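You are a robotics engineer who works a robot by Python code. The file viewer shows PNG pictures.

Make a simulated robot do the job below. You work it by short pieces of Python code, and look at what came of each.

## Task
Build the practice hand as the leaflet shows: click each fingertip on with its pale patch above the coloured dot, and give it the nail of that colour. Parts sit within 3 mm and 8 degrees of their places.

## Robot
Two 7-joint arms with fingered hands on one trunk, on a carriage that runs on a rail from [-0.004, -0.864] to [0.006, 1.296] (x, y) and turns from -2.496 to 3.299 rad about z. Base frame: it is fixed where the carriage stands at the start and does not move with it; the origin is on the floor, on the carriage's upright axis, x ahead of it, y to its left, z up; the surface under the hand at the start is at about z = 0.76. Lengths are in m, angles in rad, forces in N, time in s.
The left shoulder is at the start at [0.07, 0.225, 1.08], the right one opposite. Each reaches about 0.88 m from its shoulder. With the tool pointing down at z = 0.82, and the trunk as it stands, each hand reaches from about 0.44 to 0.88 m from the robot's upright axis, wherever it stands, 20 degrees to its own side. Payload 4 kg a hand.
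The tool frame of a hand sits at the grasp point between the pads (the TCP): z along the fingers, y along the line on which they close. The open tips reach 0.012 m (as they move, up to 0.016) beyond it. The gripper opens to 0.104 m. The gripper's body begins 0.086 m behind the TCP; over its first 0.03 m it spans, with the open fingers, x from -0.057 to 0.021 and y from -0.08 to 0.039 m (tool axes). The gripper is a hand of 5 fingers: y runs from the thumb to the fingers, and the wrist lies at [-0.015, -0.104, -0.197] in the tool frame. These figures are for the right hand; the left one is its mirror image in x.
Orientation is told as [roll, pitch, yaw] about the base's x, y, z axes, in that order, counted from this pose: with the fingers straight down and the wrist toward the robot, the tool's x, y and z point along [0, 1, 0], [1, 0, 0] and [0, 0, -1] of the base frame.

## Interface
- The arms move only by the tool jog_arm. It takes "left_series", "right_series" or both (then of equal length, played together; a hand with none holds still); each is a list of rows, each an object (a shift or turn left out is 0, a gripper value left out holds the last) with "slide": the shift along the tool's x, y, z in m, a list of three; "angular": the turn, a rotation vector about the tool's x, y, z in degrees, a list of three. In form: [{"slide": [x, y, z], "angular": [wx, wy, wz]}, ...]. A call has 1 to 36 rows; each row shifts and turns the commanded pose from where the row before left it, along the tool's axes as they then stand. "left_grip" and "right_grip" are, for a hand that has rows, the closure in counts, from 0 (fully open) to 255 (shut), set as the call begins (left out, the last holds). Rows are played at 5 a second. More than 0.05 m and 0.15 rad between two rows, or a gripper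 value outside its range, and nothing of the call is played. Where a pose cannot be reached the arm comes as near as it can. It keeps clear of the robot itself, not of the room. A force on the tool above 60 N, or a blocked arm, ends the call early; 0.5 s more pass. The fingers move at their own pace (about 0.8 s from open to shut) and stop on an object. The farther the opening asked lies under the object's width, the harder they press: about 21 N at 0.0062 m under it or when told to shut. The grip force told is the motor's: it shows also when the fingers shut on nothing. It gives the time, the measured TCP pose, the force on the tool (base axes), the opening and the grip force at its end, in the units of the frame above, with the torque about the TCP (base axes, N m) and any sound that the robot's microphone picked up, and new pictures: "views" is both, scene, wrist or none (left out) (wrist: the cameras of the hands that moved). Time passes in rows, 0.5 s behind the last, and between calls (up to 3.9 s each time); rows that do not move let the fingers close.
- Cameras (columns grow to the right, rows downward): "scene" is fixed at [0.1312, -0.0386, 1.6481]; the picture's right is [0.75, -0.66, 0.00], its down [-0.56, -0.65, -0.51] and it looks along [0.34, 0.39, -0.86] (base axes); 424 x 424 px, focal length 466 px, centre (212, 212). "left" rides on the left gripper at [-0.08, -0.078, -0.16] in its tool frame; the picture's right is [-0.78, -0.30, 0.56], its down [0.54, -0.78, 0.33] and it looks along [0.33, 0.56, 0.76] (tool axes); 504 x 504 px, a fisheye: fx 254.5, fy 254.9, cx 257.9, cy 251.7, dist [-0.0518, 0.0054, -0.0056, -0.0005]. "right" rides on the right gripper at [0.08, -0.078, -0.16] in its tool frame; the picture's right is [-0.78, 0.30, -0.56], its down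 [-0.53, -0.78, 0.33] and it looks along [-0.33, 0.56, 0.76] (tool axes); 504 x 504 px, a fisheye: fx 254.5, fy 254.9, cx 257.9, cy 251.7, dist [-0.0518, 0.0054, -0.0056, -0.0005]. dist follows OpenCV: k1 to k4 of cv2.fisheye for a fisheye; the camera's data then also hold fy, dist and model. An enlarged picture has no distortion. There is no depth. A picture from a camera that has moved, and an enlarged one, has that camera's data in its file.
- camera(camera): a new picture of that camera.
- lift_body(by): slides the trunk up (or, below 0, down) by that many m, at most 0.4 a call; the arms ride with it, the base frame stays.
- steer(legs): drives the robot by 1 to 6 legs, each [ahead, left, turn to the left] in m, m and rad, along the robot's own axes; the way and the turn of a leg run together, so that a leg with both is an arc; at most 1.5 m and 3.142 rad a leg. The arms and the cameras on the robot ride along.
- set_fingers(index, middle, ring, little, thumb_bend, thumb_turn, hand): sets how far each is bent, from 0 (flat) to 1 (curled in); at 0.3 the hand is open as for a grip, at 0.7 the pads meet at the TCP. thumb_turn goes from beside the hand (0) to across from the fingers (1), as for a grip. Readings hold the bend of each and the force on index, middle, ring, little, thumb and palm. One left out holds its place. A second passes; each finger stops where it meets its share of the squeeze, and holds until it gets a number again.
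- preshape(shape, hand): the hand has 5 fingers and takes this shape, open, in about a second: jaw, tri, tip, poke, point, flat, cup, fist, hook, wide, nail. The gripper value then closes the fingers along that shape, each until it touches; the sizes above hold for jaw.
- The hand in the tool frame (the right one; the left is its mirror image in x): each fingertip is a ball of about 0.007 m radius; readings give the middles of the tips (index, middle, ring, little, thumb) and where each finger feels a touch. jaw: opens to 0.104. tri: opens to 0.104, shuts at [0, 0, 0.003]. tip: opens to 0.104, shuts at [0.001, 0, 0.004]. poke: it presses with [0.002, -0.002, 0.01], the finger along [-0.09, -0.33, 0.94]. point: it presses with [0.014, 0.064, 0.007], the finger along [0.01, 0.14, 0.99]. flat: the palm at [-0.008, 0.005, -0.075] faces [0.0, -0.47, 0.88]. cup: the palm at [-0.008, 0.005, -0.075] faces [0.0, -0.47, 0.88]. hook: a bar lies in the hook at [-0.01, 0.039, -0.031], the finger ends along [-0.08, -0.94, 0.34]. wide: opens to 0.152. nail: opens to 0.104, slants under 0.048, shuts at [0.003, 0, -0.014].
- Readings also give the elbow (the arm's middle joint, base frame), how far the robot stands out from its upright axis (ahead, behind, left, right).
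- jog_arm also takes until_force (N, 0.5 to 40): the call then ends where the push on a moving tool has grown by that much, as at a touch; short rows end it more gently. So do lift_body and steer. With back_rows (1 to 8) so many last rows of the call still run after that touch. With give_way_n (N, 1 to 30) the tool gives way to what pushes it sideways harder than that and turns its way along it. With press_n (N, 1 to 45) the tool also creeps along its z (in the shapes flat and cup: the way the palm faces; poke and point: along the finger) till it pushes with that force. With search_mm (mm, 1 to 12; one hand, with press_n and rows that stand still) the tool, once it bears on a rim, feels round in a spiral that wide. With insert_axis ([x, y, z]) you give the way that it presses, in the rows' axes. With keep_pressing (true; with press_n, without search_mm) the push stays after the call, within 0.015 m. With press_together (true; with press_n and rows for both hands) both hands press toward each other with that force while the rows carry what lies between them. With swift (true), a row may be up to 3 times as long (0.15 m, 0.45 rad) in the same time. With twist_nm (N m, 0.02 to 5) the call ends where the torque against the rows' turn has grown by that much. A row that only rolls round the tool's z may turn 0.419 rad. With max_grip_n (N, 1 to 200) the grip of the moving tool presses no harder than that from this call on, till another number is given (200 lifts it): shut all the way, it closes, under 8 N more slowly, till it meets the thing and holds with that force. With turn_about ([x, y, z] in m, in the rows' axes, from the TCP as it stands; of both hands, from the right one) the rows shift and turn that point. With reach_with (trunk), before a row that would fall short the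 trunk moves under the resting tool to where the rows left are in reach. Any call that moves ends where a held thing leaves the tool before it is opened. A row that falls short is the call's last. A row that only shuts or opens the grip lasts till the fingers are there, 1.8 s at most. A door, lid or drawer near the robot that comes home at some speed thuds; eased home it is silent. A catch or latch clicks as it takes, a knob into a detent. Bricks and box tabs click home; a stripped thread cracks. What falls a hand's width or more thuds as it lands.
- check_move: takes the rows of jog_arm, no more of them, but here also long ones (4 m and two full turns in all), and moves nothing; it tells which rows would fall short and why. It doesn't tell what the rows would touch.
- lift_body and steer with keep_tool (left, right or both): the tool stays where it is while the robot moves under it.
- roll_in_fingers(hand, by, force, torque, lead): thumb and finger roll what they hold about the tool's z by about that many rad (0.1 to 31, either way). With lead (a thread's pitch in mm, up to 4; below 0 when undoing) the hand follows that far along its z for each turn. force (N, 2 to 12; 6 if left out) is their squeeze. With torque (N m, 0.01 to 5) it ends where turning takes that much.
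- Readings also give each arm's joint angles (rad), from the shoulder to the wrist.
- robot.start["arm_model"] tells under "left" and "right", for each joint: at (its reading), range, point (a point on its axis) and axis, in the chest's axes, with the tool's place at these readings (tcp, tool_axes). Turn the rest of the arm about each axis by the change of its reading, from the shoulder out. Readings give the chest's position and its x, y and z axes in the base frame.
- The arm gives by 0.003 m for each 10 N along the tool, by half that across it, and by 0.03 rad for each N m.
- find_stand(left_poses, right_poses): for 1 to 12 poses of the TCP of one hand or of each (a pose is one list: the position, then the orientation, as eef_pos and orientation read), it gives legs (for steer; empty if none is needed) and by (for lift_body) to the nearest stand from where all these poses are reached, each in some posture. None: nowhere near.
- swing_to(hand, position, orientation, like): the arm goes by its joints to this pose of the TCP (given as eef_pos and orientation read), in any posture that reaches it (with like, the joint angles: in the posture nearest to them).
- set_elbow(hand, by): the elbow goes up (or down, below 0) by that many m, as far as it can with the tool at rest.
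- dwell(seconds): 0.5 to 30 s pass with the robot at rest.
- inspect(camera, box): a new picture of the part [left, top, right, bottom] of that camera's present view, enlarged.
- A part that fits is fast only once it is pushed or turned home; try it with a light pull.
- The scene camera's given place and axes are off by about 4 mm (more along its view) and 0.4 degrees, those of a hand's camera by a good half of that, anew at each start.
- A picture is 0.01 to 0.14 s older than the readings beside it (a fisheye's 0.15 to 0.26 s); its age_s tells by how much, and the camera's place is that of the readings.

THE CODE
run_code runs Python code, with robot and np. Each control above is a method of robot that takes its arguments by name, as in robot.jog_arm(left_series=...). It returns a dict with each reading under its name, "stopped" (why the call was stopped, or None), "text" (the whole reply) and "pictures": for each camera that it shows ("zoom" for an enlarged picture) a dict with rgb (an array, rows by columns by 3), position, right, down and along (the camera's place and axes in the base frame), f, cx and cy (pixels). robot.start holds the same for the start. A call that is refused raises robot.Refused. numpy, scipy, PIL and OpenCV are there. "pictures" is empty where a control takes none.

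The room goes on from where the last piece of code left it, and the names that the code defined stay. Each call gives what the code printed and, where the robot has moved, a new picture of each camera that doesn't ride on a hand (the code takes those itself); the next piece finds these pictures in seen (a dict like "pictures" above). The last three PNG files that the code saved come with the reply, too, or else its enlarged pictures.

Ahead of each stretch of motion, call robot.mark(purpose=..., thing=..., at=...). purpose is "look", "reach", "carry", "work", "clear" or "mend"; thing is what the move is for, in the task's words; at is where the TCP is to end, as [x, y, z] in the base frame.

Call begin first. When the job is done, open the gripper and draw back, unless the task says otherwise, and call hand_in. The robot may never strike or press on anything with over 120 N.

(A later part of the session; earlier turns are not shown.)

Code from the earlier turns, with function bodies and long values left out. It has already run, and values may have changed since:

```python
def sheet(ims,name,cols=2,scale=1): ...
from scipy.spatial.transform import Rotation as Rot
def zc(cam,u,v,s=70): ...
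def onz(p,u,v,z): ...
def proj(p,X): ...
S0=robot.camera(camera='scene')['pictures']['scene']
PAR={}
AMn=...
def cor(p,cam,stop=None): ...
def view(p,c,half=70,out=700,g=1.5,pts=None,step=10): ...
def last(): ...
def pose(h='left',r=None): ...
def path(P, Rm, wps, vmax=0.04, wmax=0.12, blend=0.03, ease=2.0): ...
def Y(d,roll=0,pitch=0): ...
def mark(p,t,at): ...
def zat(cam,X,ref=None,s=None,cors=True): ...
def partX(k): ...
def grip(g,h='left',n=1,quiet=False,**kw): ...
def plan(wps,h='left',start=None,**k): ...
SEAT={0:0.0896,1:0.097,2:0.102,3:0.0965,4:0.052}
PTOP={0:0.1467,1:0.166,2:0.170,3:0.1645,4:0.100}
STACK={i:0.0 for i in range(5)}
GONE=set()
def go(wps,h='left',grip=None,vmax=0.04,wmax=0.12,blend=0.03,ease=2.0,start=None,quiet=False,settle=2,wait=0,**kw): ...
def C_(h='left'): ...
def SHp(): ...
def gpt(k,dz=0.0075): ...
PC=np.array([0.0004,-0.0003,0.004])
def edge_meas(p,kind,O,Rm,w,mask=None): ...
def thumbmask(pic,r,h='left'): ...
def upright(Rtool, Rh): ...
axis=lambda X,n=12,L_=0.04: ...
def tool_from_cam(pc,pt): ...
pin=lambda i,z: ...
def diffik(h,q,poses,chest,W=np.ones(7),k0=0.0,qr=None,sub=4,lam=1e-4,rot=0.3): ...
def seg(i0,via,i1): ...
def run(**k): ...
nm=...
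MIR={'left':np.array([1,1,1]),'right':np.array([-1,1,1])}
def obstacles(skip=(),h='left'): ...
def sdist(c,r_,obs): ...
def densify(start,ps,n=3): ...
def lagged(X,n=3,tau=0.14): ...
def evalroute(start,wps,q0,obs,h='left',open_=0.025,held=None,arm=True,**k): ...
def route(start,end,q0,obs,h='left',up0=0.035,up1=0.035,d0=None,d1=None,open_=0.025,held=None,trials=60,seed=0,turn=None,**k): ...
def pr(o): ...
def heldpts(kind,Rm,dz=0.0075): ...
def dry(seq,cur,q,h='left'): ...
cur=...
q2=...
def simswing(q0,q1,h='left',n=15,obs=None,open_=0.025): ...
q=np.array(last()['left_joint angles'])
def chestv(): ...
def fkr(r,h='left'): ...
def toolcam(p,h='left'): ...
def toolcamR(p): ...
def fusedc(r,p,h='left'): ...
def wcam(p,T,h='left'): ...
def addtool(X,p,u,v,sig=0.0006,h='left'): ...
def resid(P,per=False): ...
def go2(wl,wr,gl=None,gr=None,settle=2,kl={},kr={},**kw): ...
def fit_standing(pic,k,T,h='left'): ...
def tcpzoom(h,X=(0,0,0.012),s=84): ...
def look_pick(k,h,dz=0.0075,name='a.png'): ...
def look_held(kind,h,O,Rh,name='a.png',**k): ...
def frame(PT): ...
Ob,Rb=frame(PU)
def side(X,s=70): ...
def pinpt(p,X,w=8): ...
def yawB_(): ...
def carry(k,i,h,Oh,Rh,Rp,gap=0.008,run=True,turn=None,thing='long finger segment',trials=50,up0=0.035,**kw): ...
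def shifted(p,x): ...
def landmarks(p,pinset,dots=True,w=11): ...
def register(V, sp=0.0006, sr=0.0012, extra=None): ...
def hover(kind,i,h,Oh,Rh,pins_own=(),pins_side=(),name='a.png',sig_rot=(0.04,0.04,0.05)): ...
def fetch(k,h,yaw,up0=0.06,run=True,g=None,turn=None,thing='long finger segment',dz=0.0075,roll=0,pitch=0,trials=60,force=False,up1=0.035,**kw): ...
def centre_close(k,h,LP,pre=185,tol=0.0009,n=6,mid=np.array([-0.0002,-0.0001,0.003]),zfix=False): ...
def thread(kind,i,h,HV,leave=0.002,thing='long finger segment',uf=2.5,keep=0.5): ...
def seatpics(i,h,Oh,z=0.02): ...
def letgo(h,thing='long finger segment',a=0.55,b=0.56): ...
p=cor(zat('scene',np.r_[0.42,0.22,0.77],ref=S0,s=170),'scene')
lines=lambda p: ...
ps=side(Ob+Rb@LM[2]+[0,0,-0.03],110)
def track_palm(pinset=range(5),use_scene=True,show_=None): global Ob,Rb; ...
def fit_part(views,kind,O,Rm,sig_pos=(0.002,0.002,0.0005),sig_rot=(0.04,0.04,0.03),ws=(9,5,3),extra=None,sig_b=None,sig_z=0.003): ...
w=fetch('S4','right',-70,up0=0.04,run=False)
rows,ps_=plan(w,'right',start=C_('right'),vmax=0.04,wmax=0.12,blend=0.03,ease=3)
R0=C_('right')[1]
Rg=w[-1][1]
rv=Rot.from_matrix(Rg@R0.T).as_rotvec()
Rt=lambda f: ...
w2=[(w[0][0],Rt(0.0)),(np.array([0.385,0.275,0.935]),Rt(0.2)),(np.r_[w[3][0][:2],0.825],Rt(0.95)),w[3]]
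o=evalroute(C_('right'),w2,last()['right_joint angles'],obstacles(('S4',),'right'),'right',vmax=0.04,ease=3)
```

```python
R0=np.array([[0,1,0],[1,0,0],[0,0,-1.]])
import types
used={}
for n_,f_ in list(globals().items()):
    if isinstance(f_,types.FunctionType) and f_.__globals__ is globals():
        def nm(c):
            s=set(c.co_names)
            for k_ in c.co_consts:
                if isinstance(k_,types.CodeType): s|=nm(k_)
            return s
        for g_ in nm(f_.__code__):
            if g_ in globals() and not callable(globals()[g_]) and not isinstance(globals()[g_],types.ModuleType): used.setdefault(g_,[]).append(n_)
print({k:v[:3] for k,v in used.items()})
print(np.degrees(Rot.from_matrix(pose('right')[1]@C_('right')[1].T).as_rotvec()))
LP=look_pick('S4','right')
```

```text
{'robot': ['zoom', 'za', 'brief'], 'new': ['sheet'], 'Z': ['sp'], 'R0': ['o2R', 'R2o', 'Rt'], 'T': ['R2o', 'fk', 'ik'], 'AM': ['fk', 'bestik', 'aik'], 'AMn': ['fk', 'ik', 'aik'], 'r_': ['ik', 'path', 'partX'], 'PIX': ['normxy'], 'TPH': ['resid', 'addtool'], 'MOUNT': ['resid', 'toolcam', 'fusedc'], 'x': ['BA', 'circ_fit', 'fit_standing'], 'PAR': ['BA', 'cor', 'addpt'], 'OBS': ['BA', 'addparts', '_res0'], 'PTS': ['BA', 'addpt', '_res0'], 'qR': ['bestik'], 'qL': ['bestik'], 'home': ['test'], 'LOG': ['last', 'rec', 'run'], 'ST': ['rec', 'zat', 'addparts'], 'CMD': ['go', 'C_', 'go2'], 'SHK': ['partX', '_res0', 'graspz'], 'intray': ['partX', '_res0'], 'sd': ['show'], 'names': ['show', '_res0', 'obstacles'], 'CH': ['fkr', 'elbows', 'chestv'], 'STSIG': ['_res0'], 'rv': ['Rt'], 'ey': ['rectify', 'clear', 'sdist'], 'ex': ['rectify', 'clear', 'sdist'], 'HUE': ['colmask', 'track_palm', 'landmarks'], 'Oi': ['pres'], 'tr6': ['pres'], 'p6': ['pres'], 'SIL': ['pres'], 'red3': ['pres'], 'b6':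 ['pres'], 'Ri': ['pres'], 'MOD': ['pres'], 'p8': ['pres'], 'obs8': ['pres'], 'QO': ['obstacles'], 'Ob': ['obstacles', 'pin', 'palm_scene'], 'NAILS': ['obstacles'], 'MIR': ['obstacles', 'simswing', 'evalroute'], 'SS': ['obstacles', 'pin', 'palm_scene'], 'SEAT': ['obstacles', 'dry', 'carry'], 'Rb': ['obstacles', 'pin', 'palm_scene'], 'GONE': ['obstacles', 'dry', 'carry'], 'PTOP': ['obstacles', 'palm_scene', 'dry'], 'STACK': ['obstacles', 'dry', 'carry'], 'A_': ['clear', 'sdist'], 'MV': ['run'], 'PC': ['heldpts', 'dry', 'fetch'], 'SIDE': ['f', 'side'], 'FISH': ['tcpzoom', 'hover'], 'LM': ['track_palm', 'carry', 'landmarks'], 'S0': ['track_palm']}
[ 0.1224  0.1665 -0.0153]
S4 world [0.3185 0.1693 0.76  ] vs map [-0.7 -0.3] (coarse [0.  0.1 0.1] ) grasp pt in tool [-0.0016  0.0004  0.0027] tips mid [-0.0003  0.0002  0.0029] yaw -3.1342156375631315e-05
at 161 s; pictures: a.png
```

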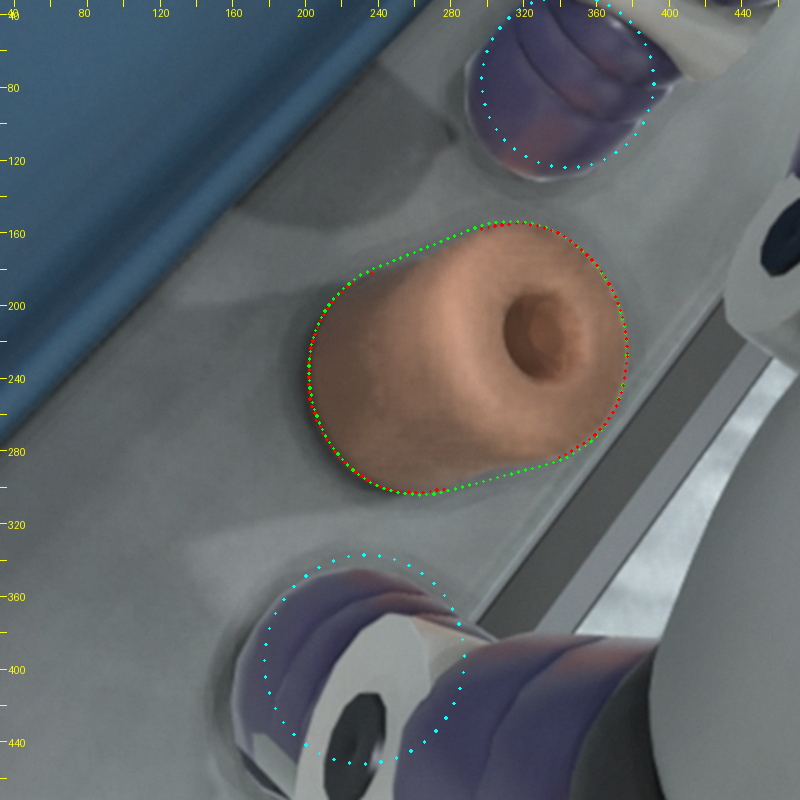

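```python
def centre_close(k,h,LP,pre=185,tol=0.0013,n=6,mid=np.array([0.0003,-0.001,0.003]),zfix=False,gain=0.85):
    m=mid*MIR[h];e=LP['gt']-m
    if not zfix: e[2]=0
    Cc=C_(h);T=LP['T']
    if np.linalg.norm(e)>tol:
        ew=T[1]@e;er=pose(h)[0]-Cc[0];u=ew/np.linalg.norm(ew);ew=ew*gain+u*min(0,er@u)*0.6
        go([(Cc[0]+ew,Cc[1])],h,grip=pre,vmax=0.01,ease=0.01,blend=0,settle=1,quiet=True)
        LP=look_pick(k,h,name=None)
    r=grip(255,h,max_grip_n=n);T=LP['T']
    if r[h+'_gripper_force']<0.6*n: r=grip(255,h,2,max_grip_n=n)
    Oh,Rh,im=look_held(k[0],h,T[1].T@(LP['O']-T[0]),T[1].T@LP['Ro'],name=None);sheet([LP['im'],im],'b.png',2,0.8)
    return Oh,Rh
Oh,Rh=centre_close('S4','right',LP)
track_palm()
Rp=upright(Y(yawB_()),Rh)
w=carry('S4',1,'right',Oh,Rh,Rp,thing='short finger segment',run=False)
```

```text
S4 world [0.3185 0.1697 0.7599] vs map [-0.7  0.1] (coarse [0.  0.1 0.1] ) grasp pt in tool [ 0.0001 -0.0001  0.0027] tips mid [-0.0004  0.0001  0.0037] yaw -3.234652759362651e-05
t 163.7 stop None pos [0.3183, 0.1699, 0.7776] ori [-0.001, 0.003, -1.222] F [-1.2, -1.0, -0.3] T [0.03, 0.03, -0.01] w 0.0104 5.6
  ff [6.4, 0.0, 0.0, 0.0, 6.3, 0.1] bend [0.64, 0.96, 0.98, 0.99, 0.65, 1.0] q [1.525, 0.11, -2.126, 2.159, -1.806, 1.77, 0.206] elbow [0.4053, 0.0112, 1.1136] chest 1.1398
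  tips [[0.001, 0.013, 0.0057], [-0.0097, -0.0033, -0.0511], [-0.025, -0.0074, -0.0603], [-0.0366, -0.0073, -0.0657], [0.001, -0.0137, 0.0034]]
   right_mean force [0.15, 0.1, 0.2]
   right_touch [[-0.0001, 0.0078, 0.0042], None, None, None, [0.0007, -0.0085, 0.0031]]
held [ 0.0001 -0.0016  0.0168] moved [-0.1 -1.5 -0. ] turn [ 1.9  0.5 -0. ] sd [0.0002 0.0003 0.0005 0.0175 0.0108 0.03  ]
palm moved [0.04 0.24] [ 0.01 -0.02  0.23] pins [[0.1, 0.2], [0.0, 0.2], [-0.1, 0.2], [-0.1, 0.2], [-0.2, 0.2]] yaw 0.77
  res [{0: [-0.6, 0.1], 1: [-0.7, 0.5], 2: [0.3, -0.2], 3: [0.4, 0.0], 4: [-1.2, 1.0], 'pur': [0.2, 0.1], 'blu': [0.1, 0.1], 'grn': [-0.2, 0.2], 'yel': [-0.2, -0.1], 'red': [0.1, -0.3]}, {0: [-0.8, 0.9], 1: [-0.5, 0.3], 2: [0.6, 0.2], 3: [1.4, -0.2]}, {4: [2.7, 1.2]}]
n 15 len 0.39 slack 3.0 hand (np.float64(7.5), 'pin1', 98, 15.0) arm (np.float64(122.0), 'otherarm') qm 0.17 err 0.000 elbow [0.39 0.09 1.26] q [ 1.94 -0.12 -1.69  1.73 -1.89  1.54 -1.29] [[0.319, 0.168, 0.813], [0.383, 0.291, 0.918], [0.447, 0.414, 1.022], [0.447, 0.414, 1.004]]
at 164 s; pictures: scene, b.png
```

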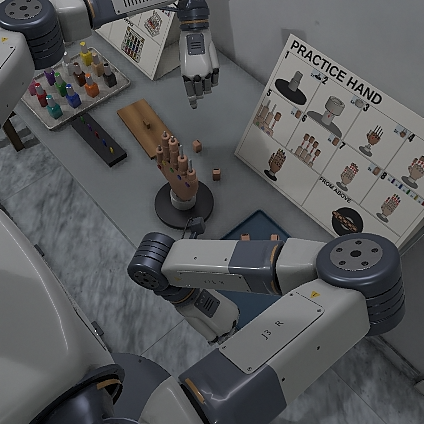

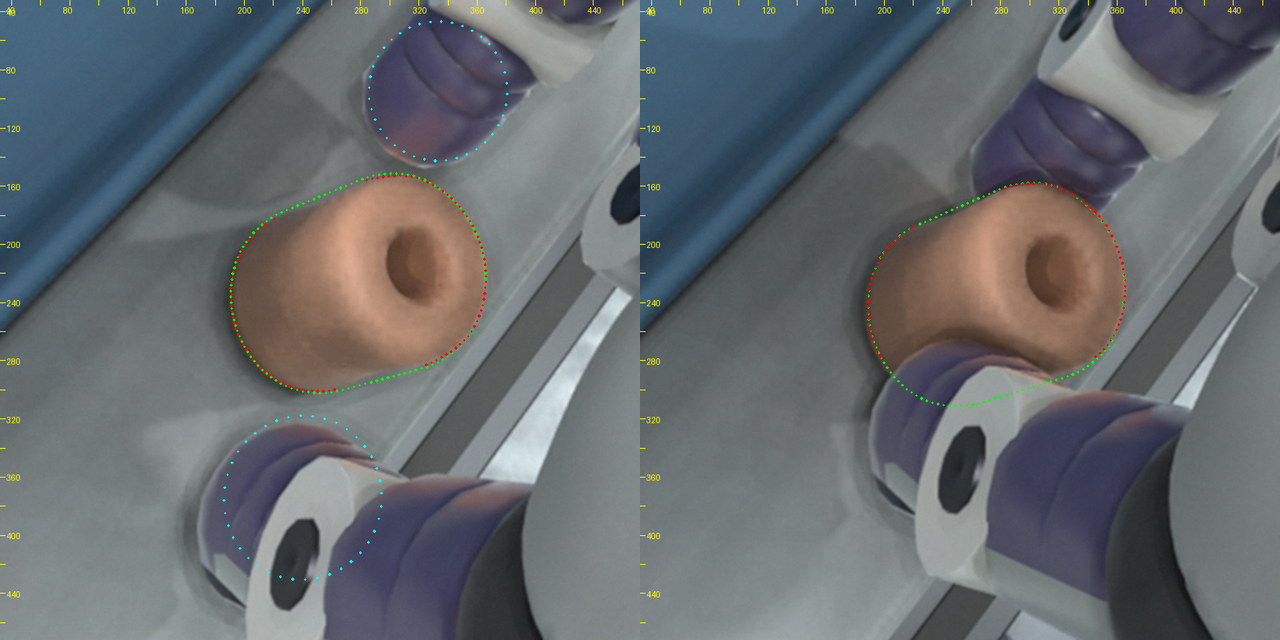

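```python
r=carry('S4',1,'right',Oh,Rh,Rp,thing='short finger segment')
HV=hover('S',1,'right',Oh,Rh,pins_own=(4,3),pins_side=(0,1,2))
```

```text
n 15 len 0.39 slack 3.0 hand (np.float64(7.5), 'pin1', 98, 15.0) arm (np.float64(122.0), 'otherarm') qm 0.17 err 0.000 elbow [0.39 0.09 1.26] q [ 1.94 -0.12 -1.69  1.73 -1.89  1.54 -1.29] [[0.319, 0.168, 0.813], [0.383, 0.291, 0.918], [0.447, 0.414, 1.022], [0.447, 0.414, 1.004]]
t 167.2 stop None pos [0.4476, 0.4149, 1.0057] ori [-0.01, -0.029, 0.014] F [0.0, -0.1, 0.0] T [0.02, 0.0, 0.01] w 0.007 6.0
  ff [6.5, 0.1, 0.1, 0.1, 6.4, 0.0] bend [0.64, 1.0, 1.0, 1.0, 0.67, 1.0] q [1.869, -0.108, -1.634, 1.726, -1.944, 1.607, -1.321] elbow [0.3922, 0.0869, 1.2381] chest 1.1393
  tips [[0.001, 0.0113, 0.0047], [-0.0083, -0.0016, -0.0567], [-0.0246, -0.0053, -0.0654], [-0.037, -0.0052, -0.0708], [0.0002, -0.0137, 0.0036]]
   right_mean force [-0.17, 0.14, -0.44]
   right_touch [[-0.0001, 0.007, 0.0053], None, None, None, [0.001, -0.0084, 0.0038]]
  err mm [0.47 0.75 1.75] deg [0.04 0.07 0.03]
own reg [4, 3, 'pur', 'blu', 'grn', 'yel'] [-0.3  1.6  0.2  1.  -0.8 -1.9  0.4 -1.4 -0.2 -1.2  1.  -0.7] [ 0.5 -0.3 -0.5] side reg [0, 1, 2] [-0.   1.   0.6  0.1 -0.7 -1.9] [ 0.3 -0.   0.2]
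size bias mm [0.02 0.23] own z -1.1
bottom - pin top mm [0.58 0.34 8.88] tilt deg (top toward x,y) [0.8 0.9] yaw 70.8 n [74, 39] sd [ 0.1  0.2  0.1 24.8 17.4 50. ] vs prior [-0.5 -0.2  0.4]
at 167 s; pictures: scene, a.png
```

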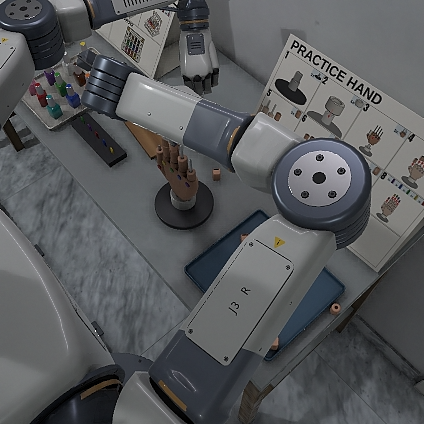

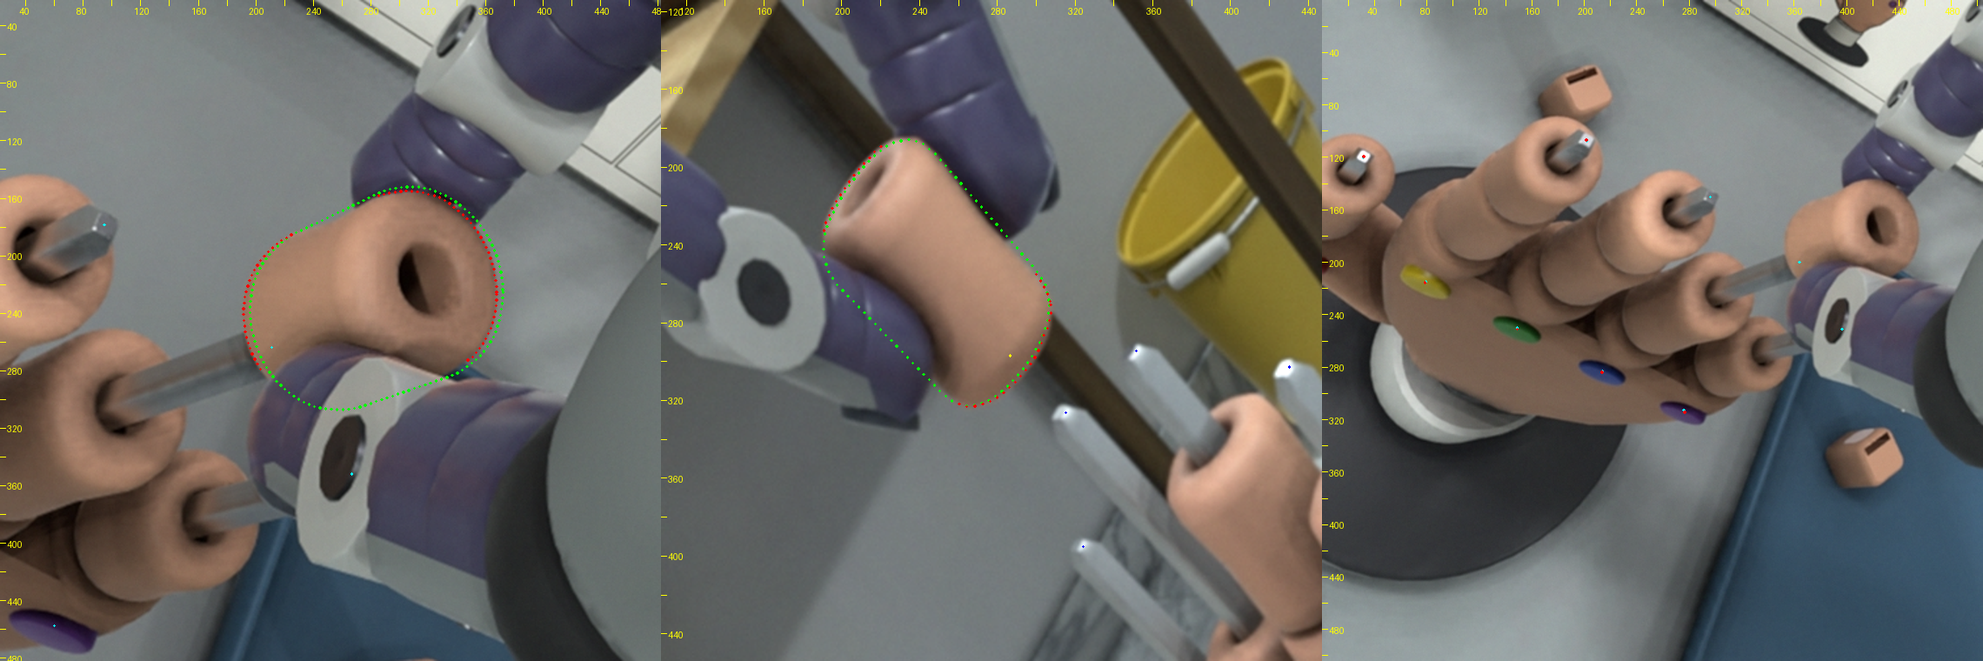

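```python
r=thread('S',1,'right',HV,leave=0.001,thing='short finger segment',uf=3)
seatpics(1,'right',Oh,0.012)
if not r['stopped']:
    STACK[1]+=0.0216;w=fetch('S5','right',0,up0=0.045,run=False)
for uv in [(293,421),(360,350),(422,297)]: print(uv,np.round(onz(p,*uv,0.771),4))
```

```text
t 169.5 stop None pos [0.4469, 0.4131, 0.9647] ori [-0.01, -0.031, 0.013] F [0.1, -0.3, -0.7] T [-0.01, 0.03, -0.02] w 0.0073 6.1
  ff [6.4, 0.0, 0.0, 0.0, 6.5, 0.1] bend [0.64, 1.0, 1.0, 1.0, 0.67, 1.0] q [1.758, -0.112, -1.658, 1.742, -2.054, 1.625, -1.297] elbow [0.401, 0.0902, 1.1976] chest 1.1391
  tips [[0.001, 0.0113, 0.0047], [-0.0083, -0.0016, -0.0567], [-0.0246, -0.0053, -0.0654], [-0.037, -0.0052, -0.0708], [0.0002, -0.0137, 0.0036]]
   right_touch [[0.0001, 0.008, 0.005], None, None, None, [0.0009, -0.0096, 0.0043]]
  err mm [ 0.11 -1.08 -1.08] deg [ 0.04 -0.05 -0.03]
seat tcp z 0.9648 above seat mm -0.1
n 16 len 0.49 slack 1.9 hand (np.float64(9.4), 'fing1', 45, 1.5) arm (np.float64(118.8), 'otherarm') qm 0.25 err 0.000 elbow [ 0.28 -0.24  1.12] q [ 1.5   0.94 -2.04  2.07 -2.61  1.01 -1.58] [[0.447, 0.414, 1.011], [0.478, 0.227, 0.912], [0.509, 0.041, 0.813], [0.509, 0.041, 0.778]]
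(293, 421) [0.3509 0.058  0.771 ]
(360, 350) [0.4267 0.0618 0.771 ]
(422, 297) [0.4935 0.0586 0.771 ]
at 169 s; pictures: scene, a.png
```

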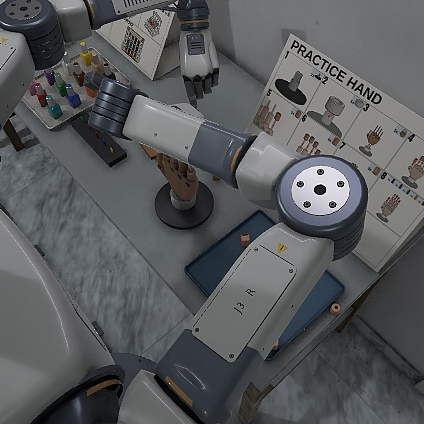

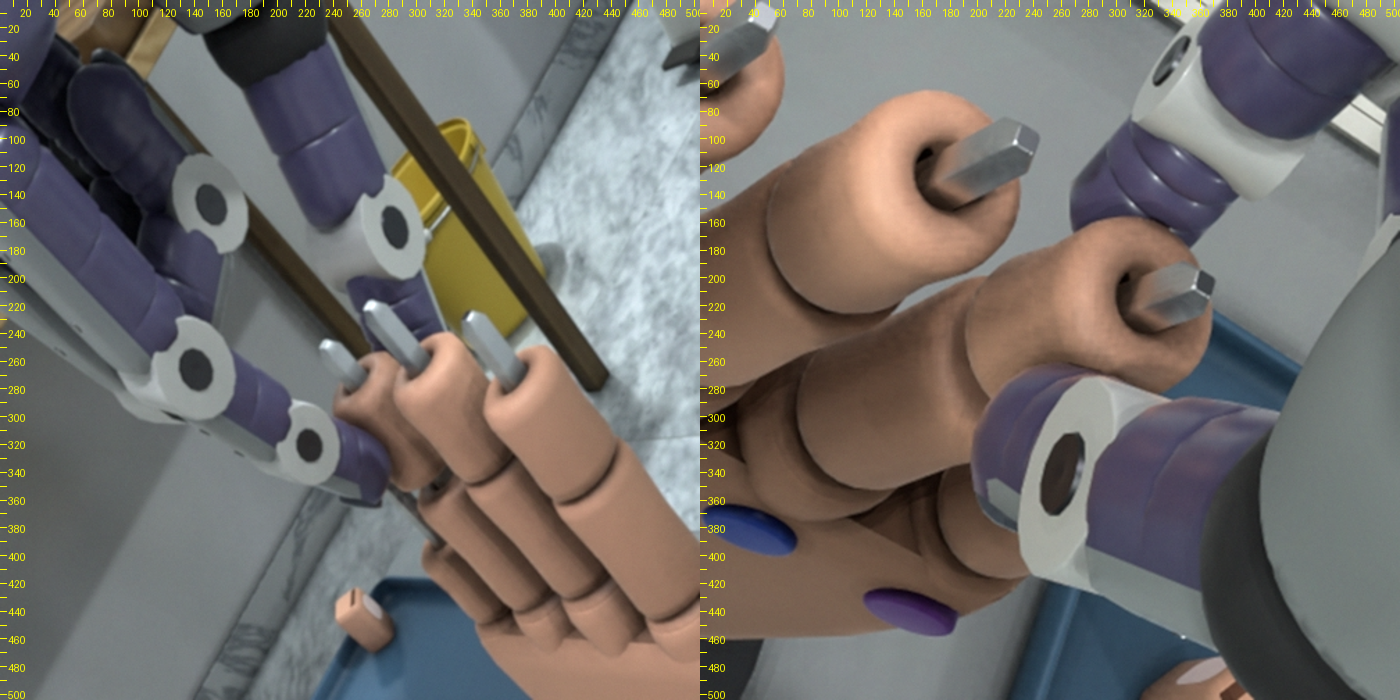

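```python
r=fetch('S5','right',0,up0=0.045,g=168,wait=2,thing='short finger segment')
LP=look_pick('S5','right')
```

```text
n 16 len 0.49 slack 1.9 hand (np.float64(9.4), 'fing1', 45, 1.5) arm (np.float64(118.8), 'otherarm') qm 0.25 err 0.000 elbow [ 0.28 -0.24  1.12] q [ 1.5   0.94 -2.04  2.07 -2.61  1.01 -1.58] [[0.447, 0.414, 1.011], [0.478, 0.227, 0.912], [0.509, 0.041, 0.813], [0.509, 0.041, 0.778]]
t 174.4 stop None pos [0.511, 0.0396, 0.7784] ori [-0.001, 0.001, -0.002] F [0.6, -0.5, 0.0] T [0.0, 0.01, -0.03] w 0.0364 0.1
  ff [0.0, 0.0, 0.0, 0.0, 0.1, 0.0] bend [0.55, 0.93, 0.95, 0.96, 0.55, 1.0] q [1.464, 0.953, -1.995, 2.061, -2.602, 1.018, -1.609] elbow [0.2816, -0.2361, 1.1072] chest 1.1416
  tips [[-0.0005, 0.0255, 0.0034], [-0.0087, -0.0045, -0.0479], [-0.0248, -0.007, -0.0551], [-0.035, -0.0077, -0.0629], [-0.0001, -0.0263, 0.0033]]
   right_mean force [0.15, -0.23, -0.28]
  err mm [ 1.56 -1.22  0.2 ] deg [-0.06  0.06 -0.11]
S5 world [0.5099 0.0405 0.7599] vs map [ 0.7 -0.7] (coarse [-0.  -0.5  0.1] ) grasp pt in tool [ 0.     -0.0015  0.0044] tips mid [-0.0003 -0.0004  0.0033] yaw -1.8598635689054236e-05
at 174 s; pictures: scene, a.png
```

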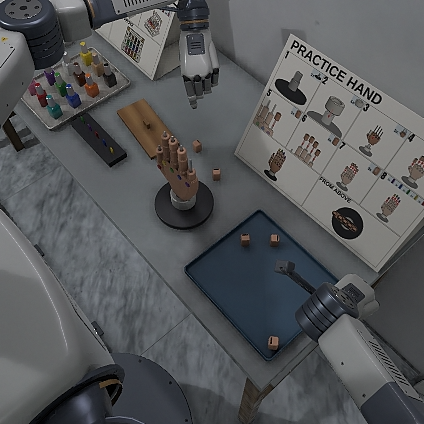

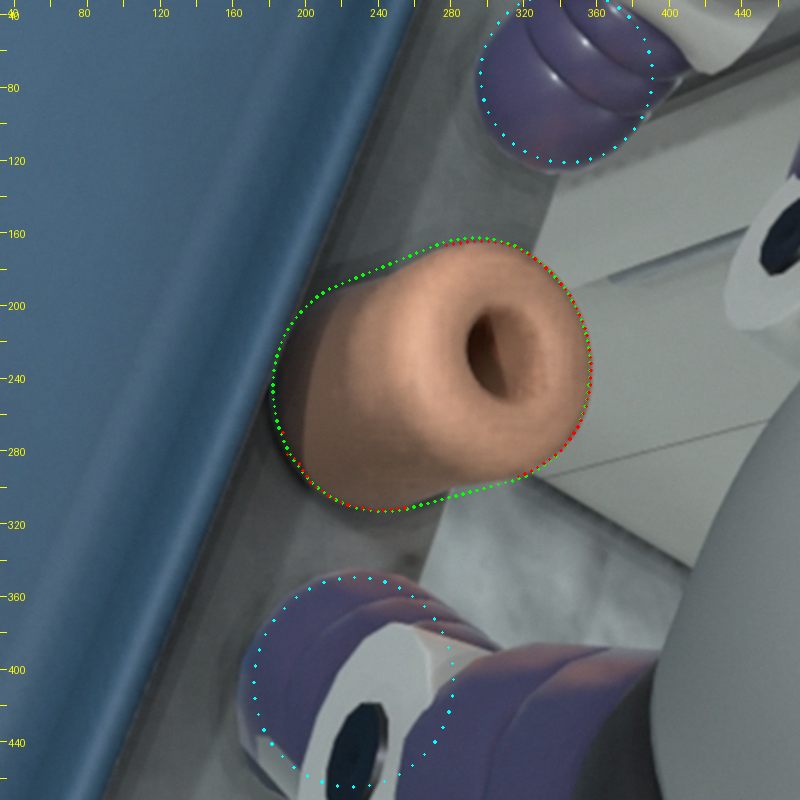

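```python
Oh,Rh=centre_close('S5','right',LP)
track_palm()
ZT={k:cor(zat('scene',partX(k),ref=S0,s=70),'scene') for k in['T1','T2','T3','T4','T5']}
ZT['nails']=cor(zat('scene',np.array([0.405,0.70,0.79]),ref=S0,s=70),'scene')
sheet([view(ZT[k],proj(ZT[k],partX(k)),60,480) for k in['T1','T2','T3','T4','T5']]+[view(ZT['nails'],(212,212),212,480)],'a.png',3,1)
pl=zc('scene',345,160,200);view(pl,(212,212),212,1100).save('c.png')
Rp=upright(Y(yawB_()),Rh)
w=carry('S5',0,'right',Oh,Rh,Rp,thing='short finger segment',run=False)
```

```text
t 176.2 stop None pos [0.5111, 0.0399, 0.7788] ori [-0.001, -0.001, -0.002] F [0.0, -0.5, -0.2] T [-0.02, -0.01, 0.03] w 0.0098 6.1
  ff [5.9, 0.1, 0.0, 0.0, 5.8, 0.1] bend [0.66, 0.96, 0.98, 0.99, 0.63, 1.0] q [1.464, 0.953, -1.995, 2.061, -2.602, 1.019, -1.609] elbow [0.2816, -0.2361, 1.1072] chest 1.1416
  tips [[0.0011, 0.01, 0.0043], [-0.0084, -0.0038, -0.0517], [-0.0248, -0.0074, -0.0595], [-0.0363, -0.0083, -0.0663], [-0.0004, -0.0172, 0.0028]]
   right_mean force [0.19, -0.01, -0.03]
   right_touch [[0.0008, 0.0045, 0.0038], None, None, None, [-0.0004, -0.0116, 0.0035]]
held [-0.0007 -0.0034  0.0187] moved [-0.8 -1.9  0.2] turn [-1.7 -0.4  0. ] sd [0.0002 0.0003 0.0005 0.028  0.023  0.03  ]
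palm moved [ 0.08 -0.05] [-0.    0.04  0.28] pins [[0.4, -0.0], [0.2, -0.1], [0.1, -0.1], [0.0, -0.1], [-0.2, -0.1]] yaw 1.05
  res [{0: [-0.4, 0.1], 1: [-0.3, 0.5], 2: [-0.1, 0.4], 3: [0.3, -0.0], 4: [-1.2, 1.0], 'pur': [0.4, 0.1], 'blu': [0.1, 0.2], 'grn': [-0.3, 0.0], 'yel': [-0.1, -0.1], 'red': [-0.0, -0.4]}, {0: [-0.6, 1.7], 1: [-0.6, 1.0], 2: [0.1, 0.8], 3: [0.6, 0.4]}, {4: [1.6, 1.5]}]
n 17 len 0.44 slack 3.0 hand (np.float64(7.5), 'pin0', 98, 17.0) arm (np.float64(147.6), 'T5') qm 0.27 err 0.000 elbow [0.4  0.06 1.21] q [ 1.77 -0.02 -1.6   1.78 -1.99  1.62 -1.36] [[0.509, 0.041, 0.813], [0.48, 0.216, 0.909], [0.451, 0.391, 1.005], [0.451, 0.391, 0.987]]
at 176 s; pictures: scene, b.png, a.png, c.png
```

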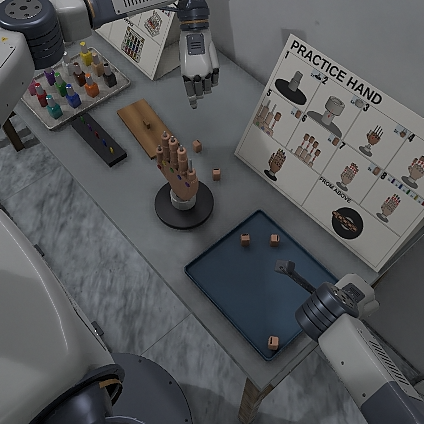

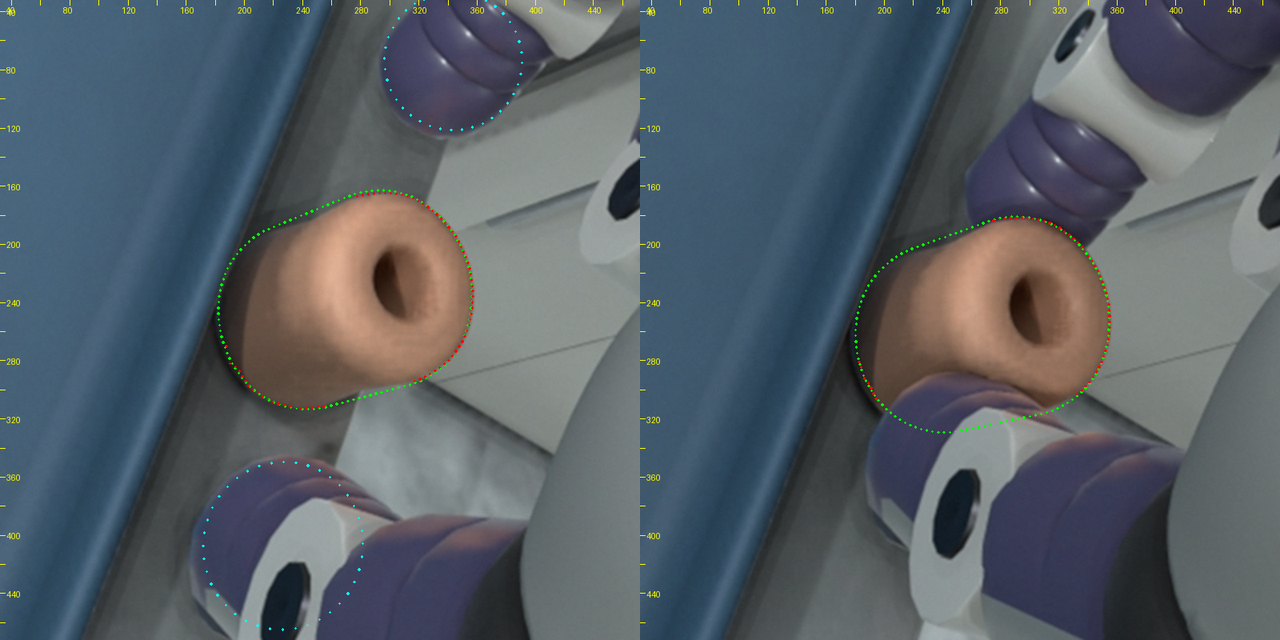

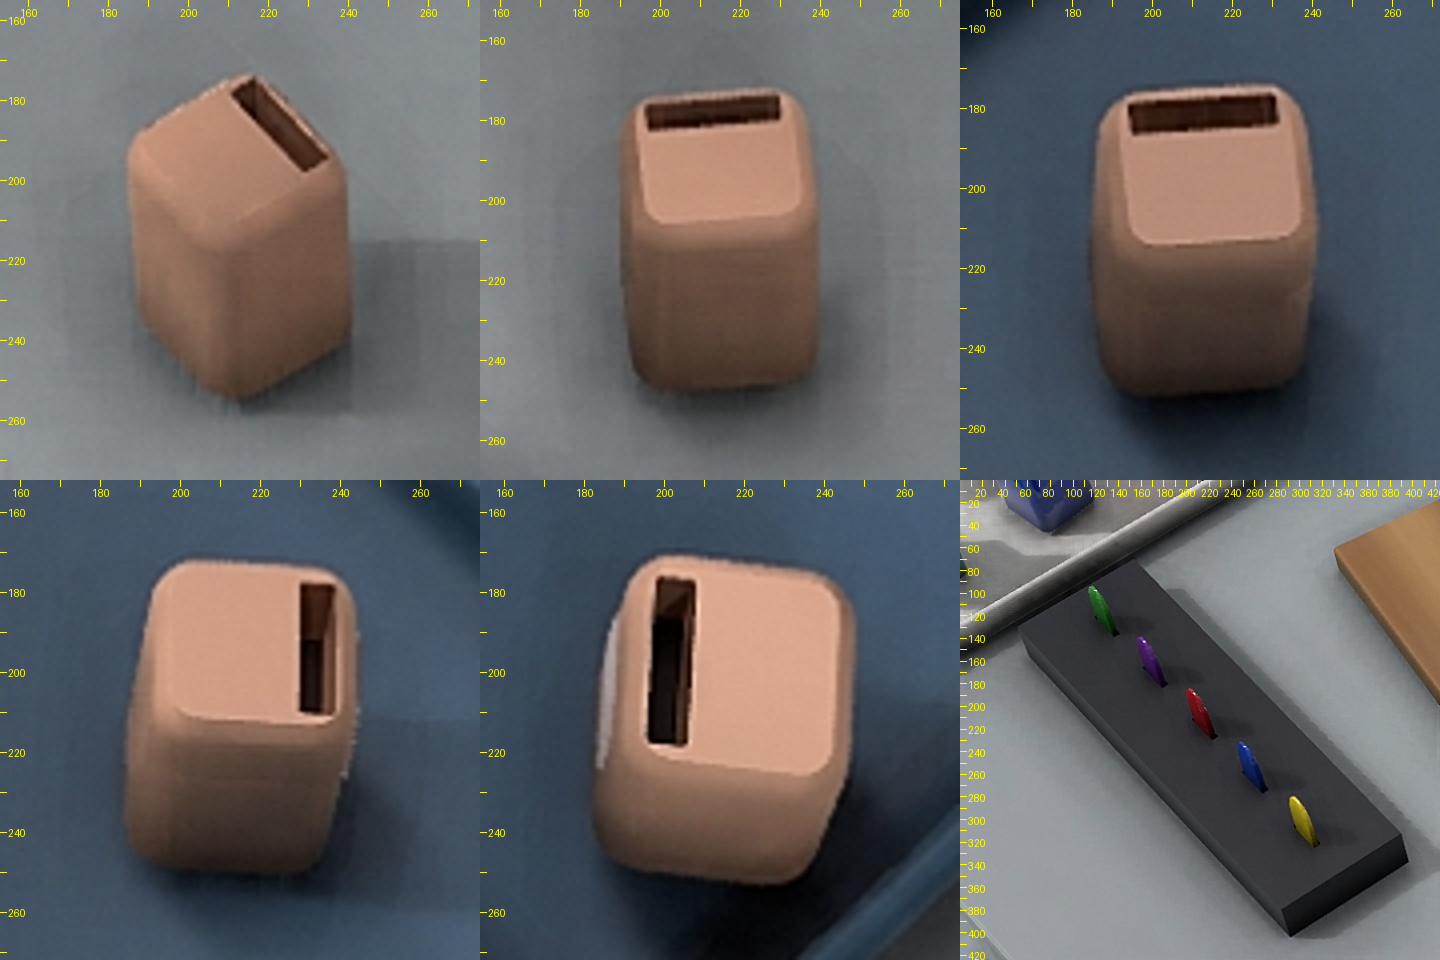

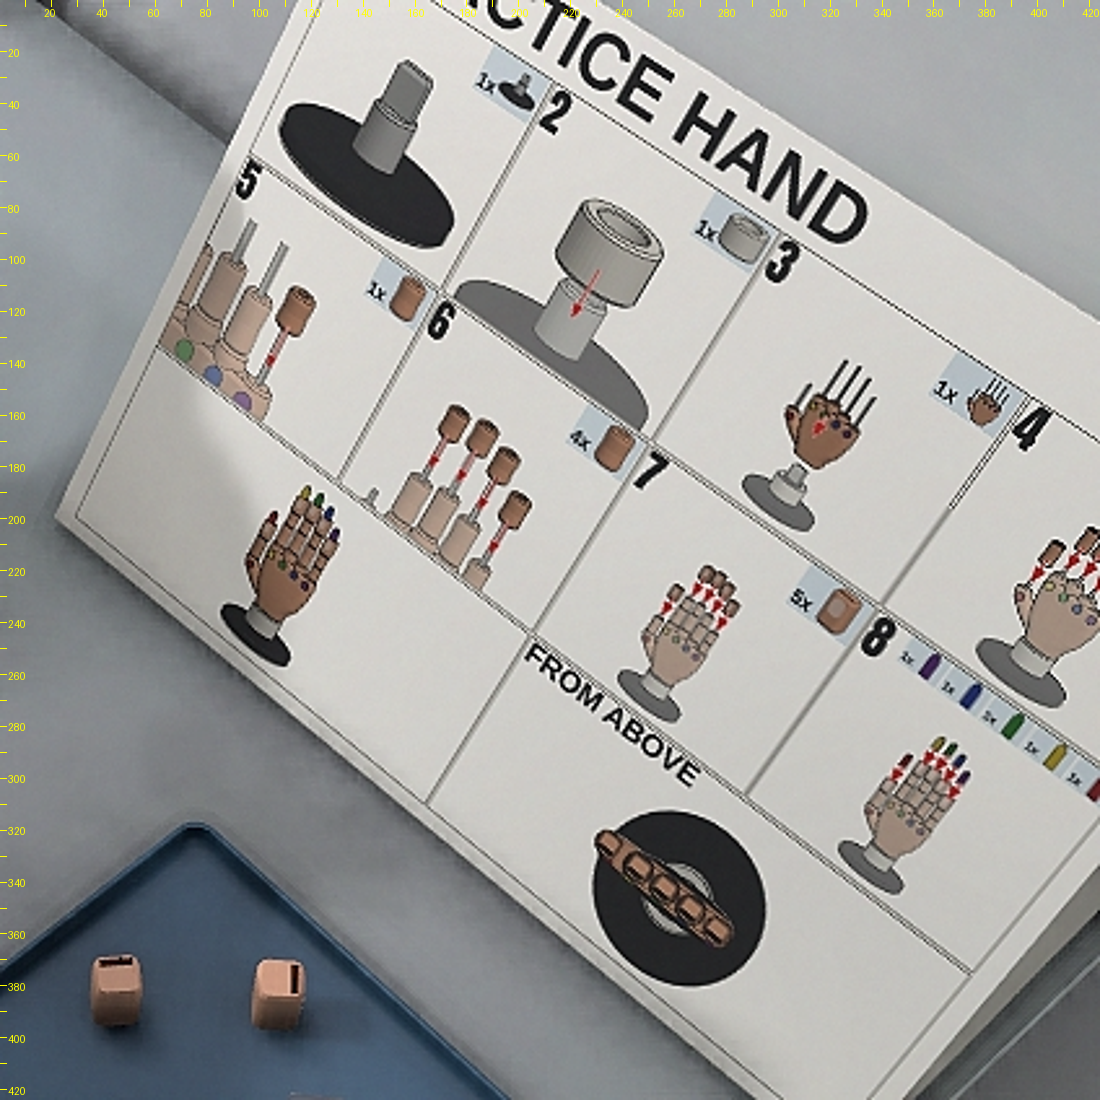

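```python
Rp=Y(yawB_())
r=carry('S5',0,'right',Oh,Rh,Rp,thing='short finger segment')
HV=hover('S',0,'right',Oh,Rh,pins_own=(3,2),pins_side=(0,1,2))
```

```text
n 17 len 0.44 slack 3.0 hand (np.float64(7.5), 'pin0', 98, 17.0) arm (np.float64(147.2), 'otherarm') qm 0.27 err 0.000 elbow [0.4  0.06 1.21] q [ 1.76 -0.03 -1.6   1.8  -2.02  1.64 -1.34] [[0.509, 0.041, 0.813], [0.48, 0.216, 0.909], [0.45, 0.391, 1.005], [0.45, 0.391, 0.987]]
t 180.1 stop None pos [0.4502, 0.3891, 0.986] ori [0.0, -0.003, 0.014] F [0.6, 0.4, -0.6] T [-0.01, 0.01, -0.02] w 0.0097 6.0
  ff [5.6, 0.1, 0.0, 0.0, 5.7, 0.0] bend [0.67, 1.0, 1.0, 1.0, 0.63, 1.0] q [1.784, -0.028, -1.613, 1.798, -2.004, 1.632, -1.335] elbow [0.4009, 0.0609, 1.2092] chest 1.1386
  tips [[0.0011, 0.01, 0.0043], [-0.0077, -0.0018, -0.058], [-0.0248, -0.0054, -0.0662], [-0.0369, -0.0062, -0.0701], [-0.0004, -0.0172, 0.0028]]
   right_mean force [0.17, 0.19, -0.4]
   right_touch [[0.0002, 0.0052, 0.0038], None, None, None, [0.0004, -0.0106, 0.0036]]
  err mm [-0.   -1.82 -0.82] deg [ 0.   -0.17 -0.25]
own reg [3, 2, 'pur', 'blu', 'grn'] [ 0.3  1.1  0.4 -0.1 -0.7 -0.6 -0.1 -0.8 -0.5 -0.5] [ 0.9  0.1 -0.2] side reg [0, 1, 2] [ 1.9  2.2 -0.7  0.2 -0.3 -1.3] [ 0.4 -0.1  0.2]
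size bias mm [0.07 0.18] own z -1.3
bottom - pin top mm [ 0.65 -0.44  8.26] tilt deg (top toward x,y) [0.2 1. ] yaw 0.9 n [77, 40] sd [ 0.2  0.2  0.1 22.5 20.3 50. ] vs prior [-0.9  0.3  1.3]
at 180 s; pictures: scene, a.png
```

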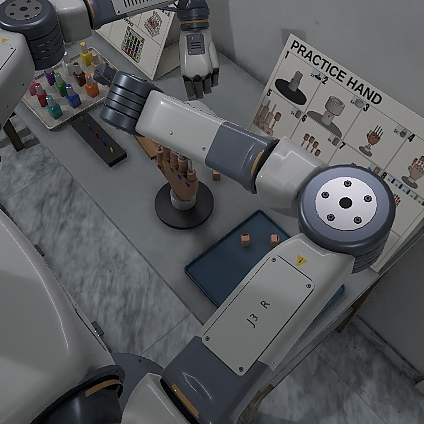

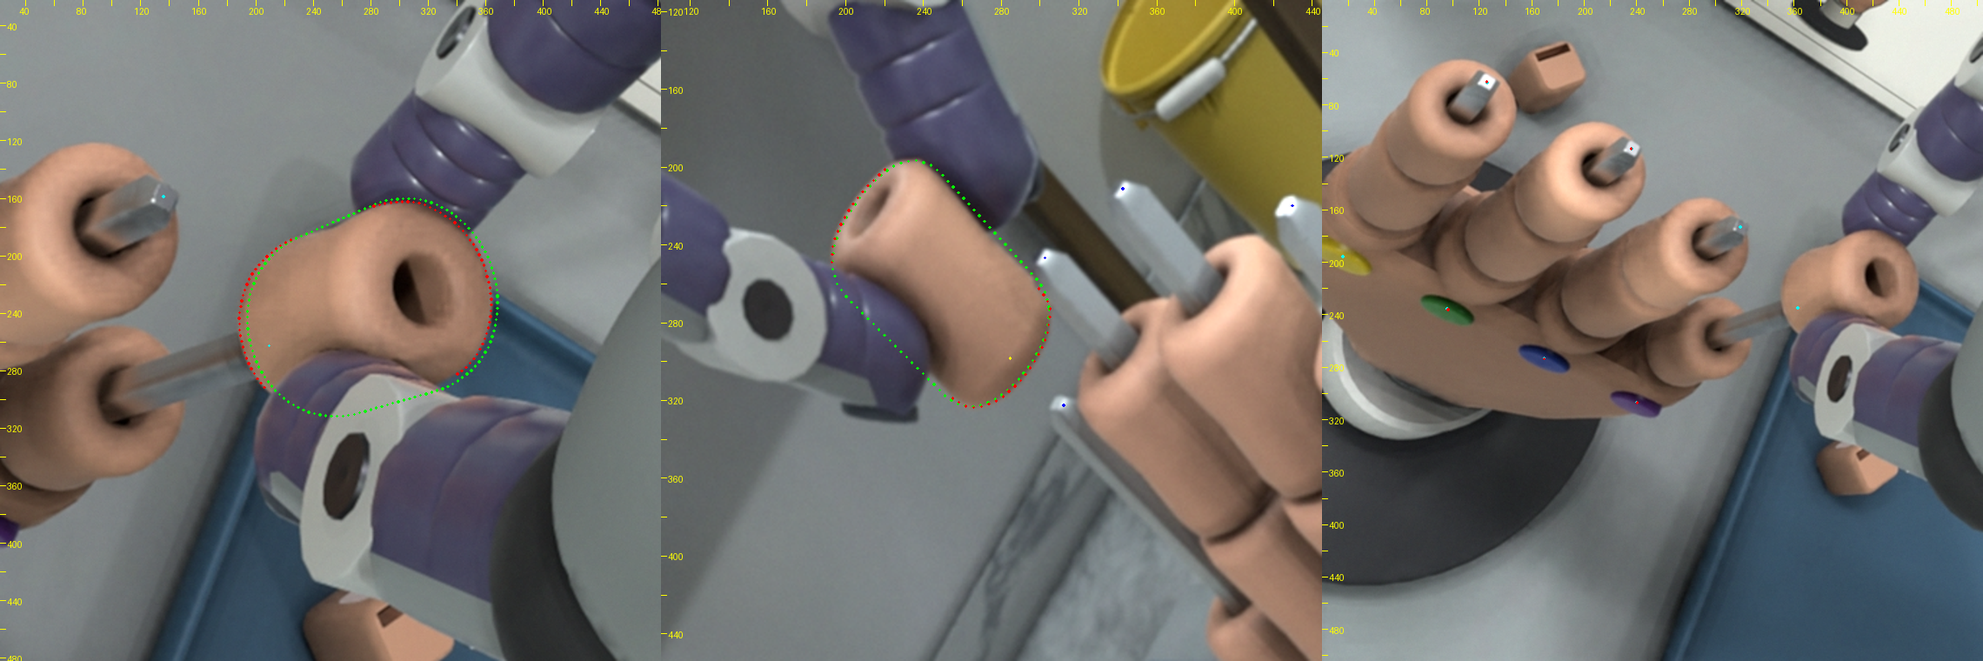

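```python
r=thread('S',0,'right',HV,leave=0.0005,thing='short finger segment',uf=3)
seatpics(0,'right',Oh,0.012)
print(SHp())
```

```text
t 182.5 stop None pos [0.4493, 0.3889, 0.945] ori [0.0, -0.003, 0.01] F [0.2, 0.2, 0.9] T [0.03, 0.01, 0.0] w 0.012 5.7
  ff [5.9, 0.1, 0.0, 0.1, 5.8, 0.1] bend [0.67, 1.0, 1.0, 1.0, 0.62, 1.0] q [1.726, -0.033, -1.688, 1.815, -2.073, 1.592, -1.285] elbow [0.4076, 0.0601, 1.1904] chest 1.1386
  tips [[0.0011, 0.01, 0.0043], [-0.0077, -0.0018, -0.058], [-0.0248, -0.0054, -0.0662], [-0.0369, -0.0062, -0.0701], [0.001, -0.0156, 0.0021]]
   right_touch [[0.0017, 0.0058, 0.0031], None, None, None, [0.0, -0.0112, 0.0035]]
  err mm [-0.25 -1.56  1.22] deg [ 0.   -0.17 -0.47]
seat tcp z 0.9433 above seat mm 1.7
{'r': np.float64(0.0091063316621376), 'hL': np.float64(0.035834844505775024), 'hS': np.float64(0.02159409324186758), 'ro': np.float64(0.0032892460678004163), 'a': np.float64(0.008892893441993444), 'hT': np.float64(0.02698158071771479), 'r1': np.float64(0.004215151210145445), 'roT': np.float64(0.0024226051697796127)}
at 183 s; pictures: scene, a.png
```

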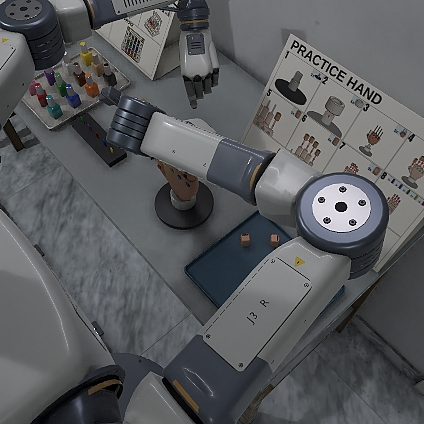

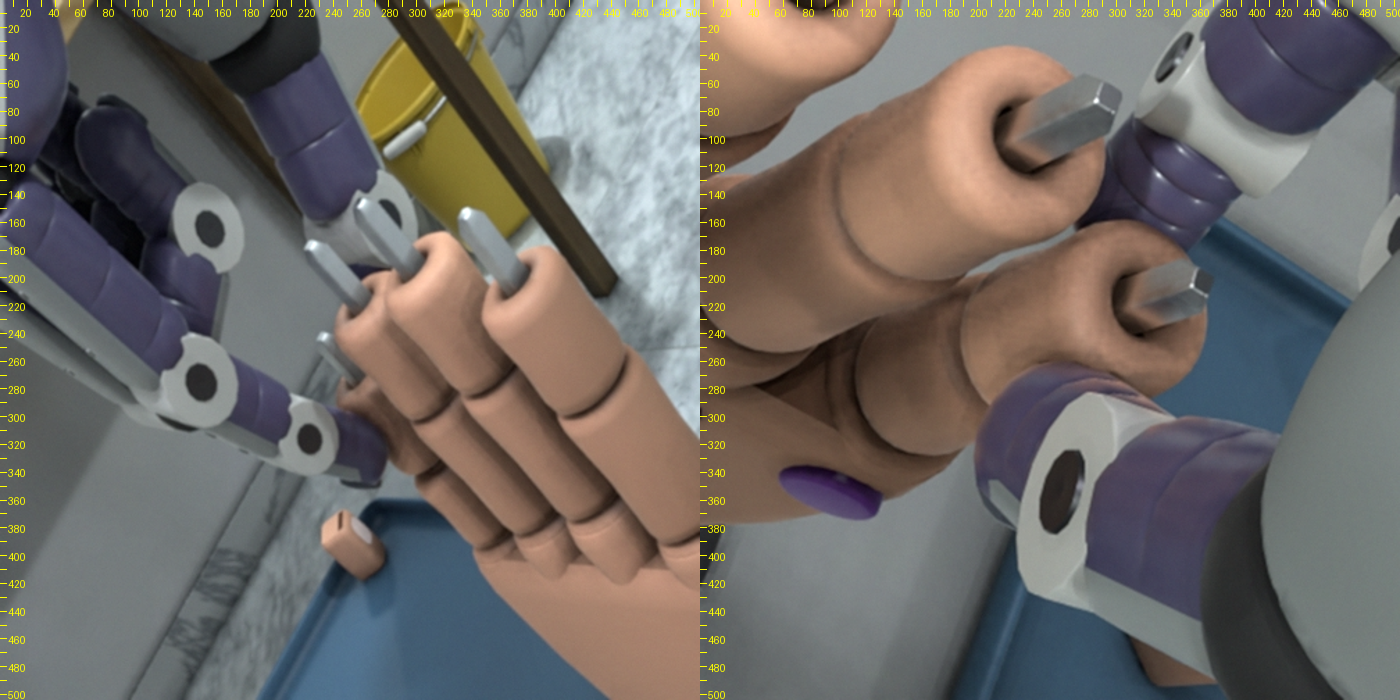

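```python
STACK[0]=0.0432;SEAT=np.array(SEAT,float);SEAT[0]=0.0938
print({k:np.round(np.degrees(PAR[k][2]),1) for k in['T1','T2','T3','T4','T5']},[round((PTOP[i]-SEAT[i]-STACK[i])*1e3,1) for i in range(5)])
q=last()['right_joint angles']
def dry(seq,cur,q,h='left'):
    G0=set(GONE);S0_=dict(STACK)
    try:
        for k,Rk,i,Rp,tn in seq:
            e=(gpt(k)-Rk@PC,Rk);w,o=route(cur,e,q,obstacles((k,),h),h,trials=30,up0=0.045,turn=tn[0]);print(k,pr(o));q=o['q'];GONE.add(k);hh=SHp()['h'+k[0]]
            hv=(pin(i,Ob[2]+PTOP[i]+0.007+hh-0.0075)-Rp@PC,Rp);w,o=route(e,hv,q,obstacles((),h),h,up1=0.015,open_=0.014,held=heldpts(k[0],Rk),trials=30,turn=tn[1]);print('  ->',i,pr(o))
            cur=(pin(i,Ob[2]+SEAT[i]+STACK[i]+hh-0.0075)-Rp@PC,Rp);q=diffik(h,o['q'],path(*hv,[cur],vmax=0.02),chestv())[-1];STACK[i]+=hh
    finally: GONE.clear();GONE.update(G0);STACK.update(S0_)
    return cur,q
cur,q2=dry([('T5',Y(-48.3),0,Y(1),(None,None)),('T3',Y(-127.5),1,Y(1),(None,None))],C_('right'),q,'right')
for a,b,tn in[(-225.3,1,(-1,1)),(134.7,1,(1,-1)),(-45.3,-179,(None,-1)),(44.7,91,(None,None)),(-135.3,-89,(None,None))]:
    print('T4 option',a,b);dry([('T4',Y(a),2,Y(b),tn)],cur,q2,'right')
ps=side(np.array([0.36,0.075,0.775]),60);sheet([view(ps,(252,252),252,700),view(ZT['T5'],(212,212),212,700)],'a.png',2,1)
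```

```text
Traceback (most recent call last):
  File "code124", line 1, in <module>
    STACK[0]=0.0432;SEAT=np.array(SEAT,float);SEAT[0]=0.0938
                         ~~~~~~~~^^^^^^^^^^^^
TypeError: float() argument must be a string or a real number, not 'dict'
at 183 s; pictures: none, as the robot has not moved
```

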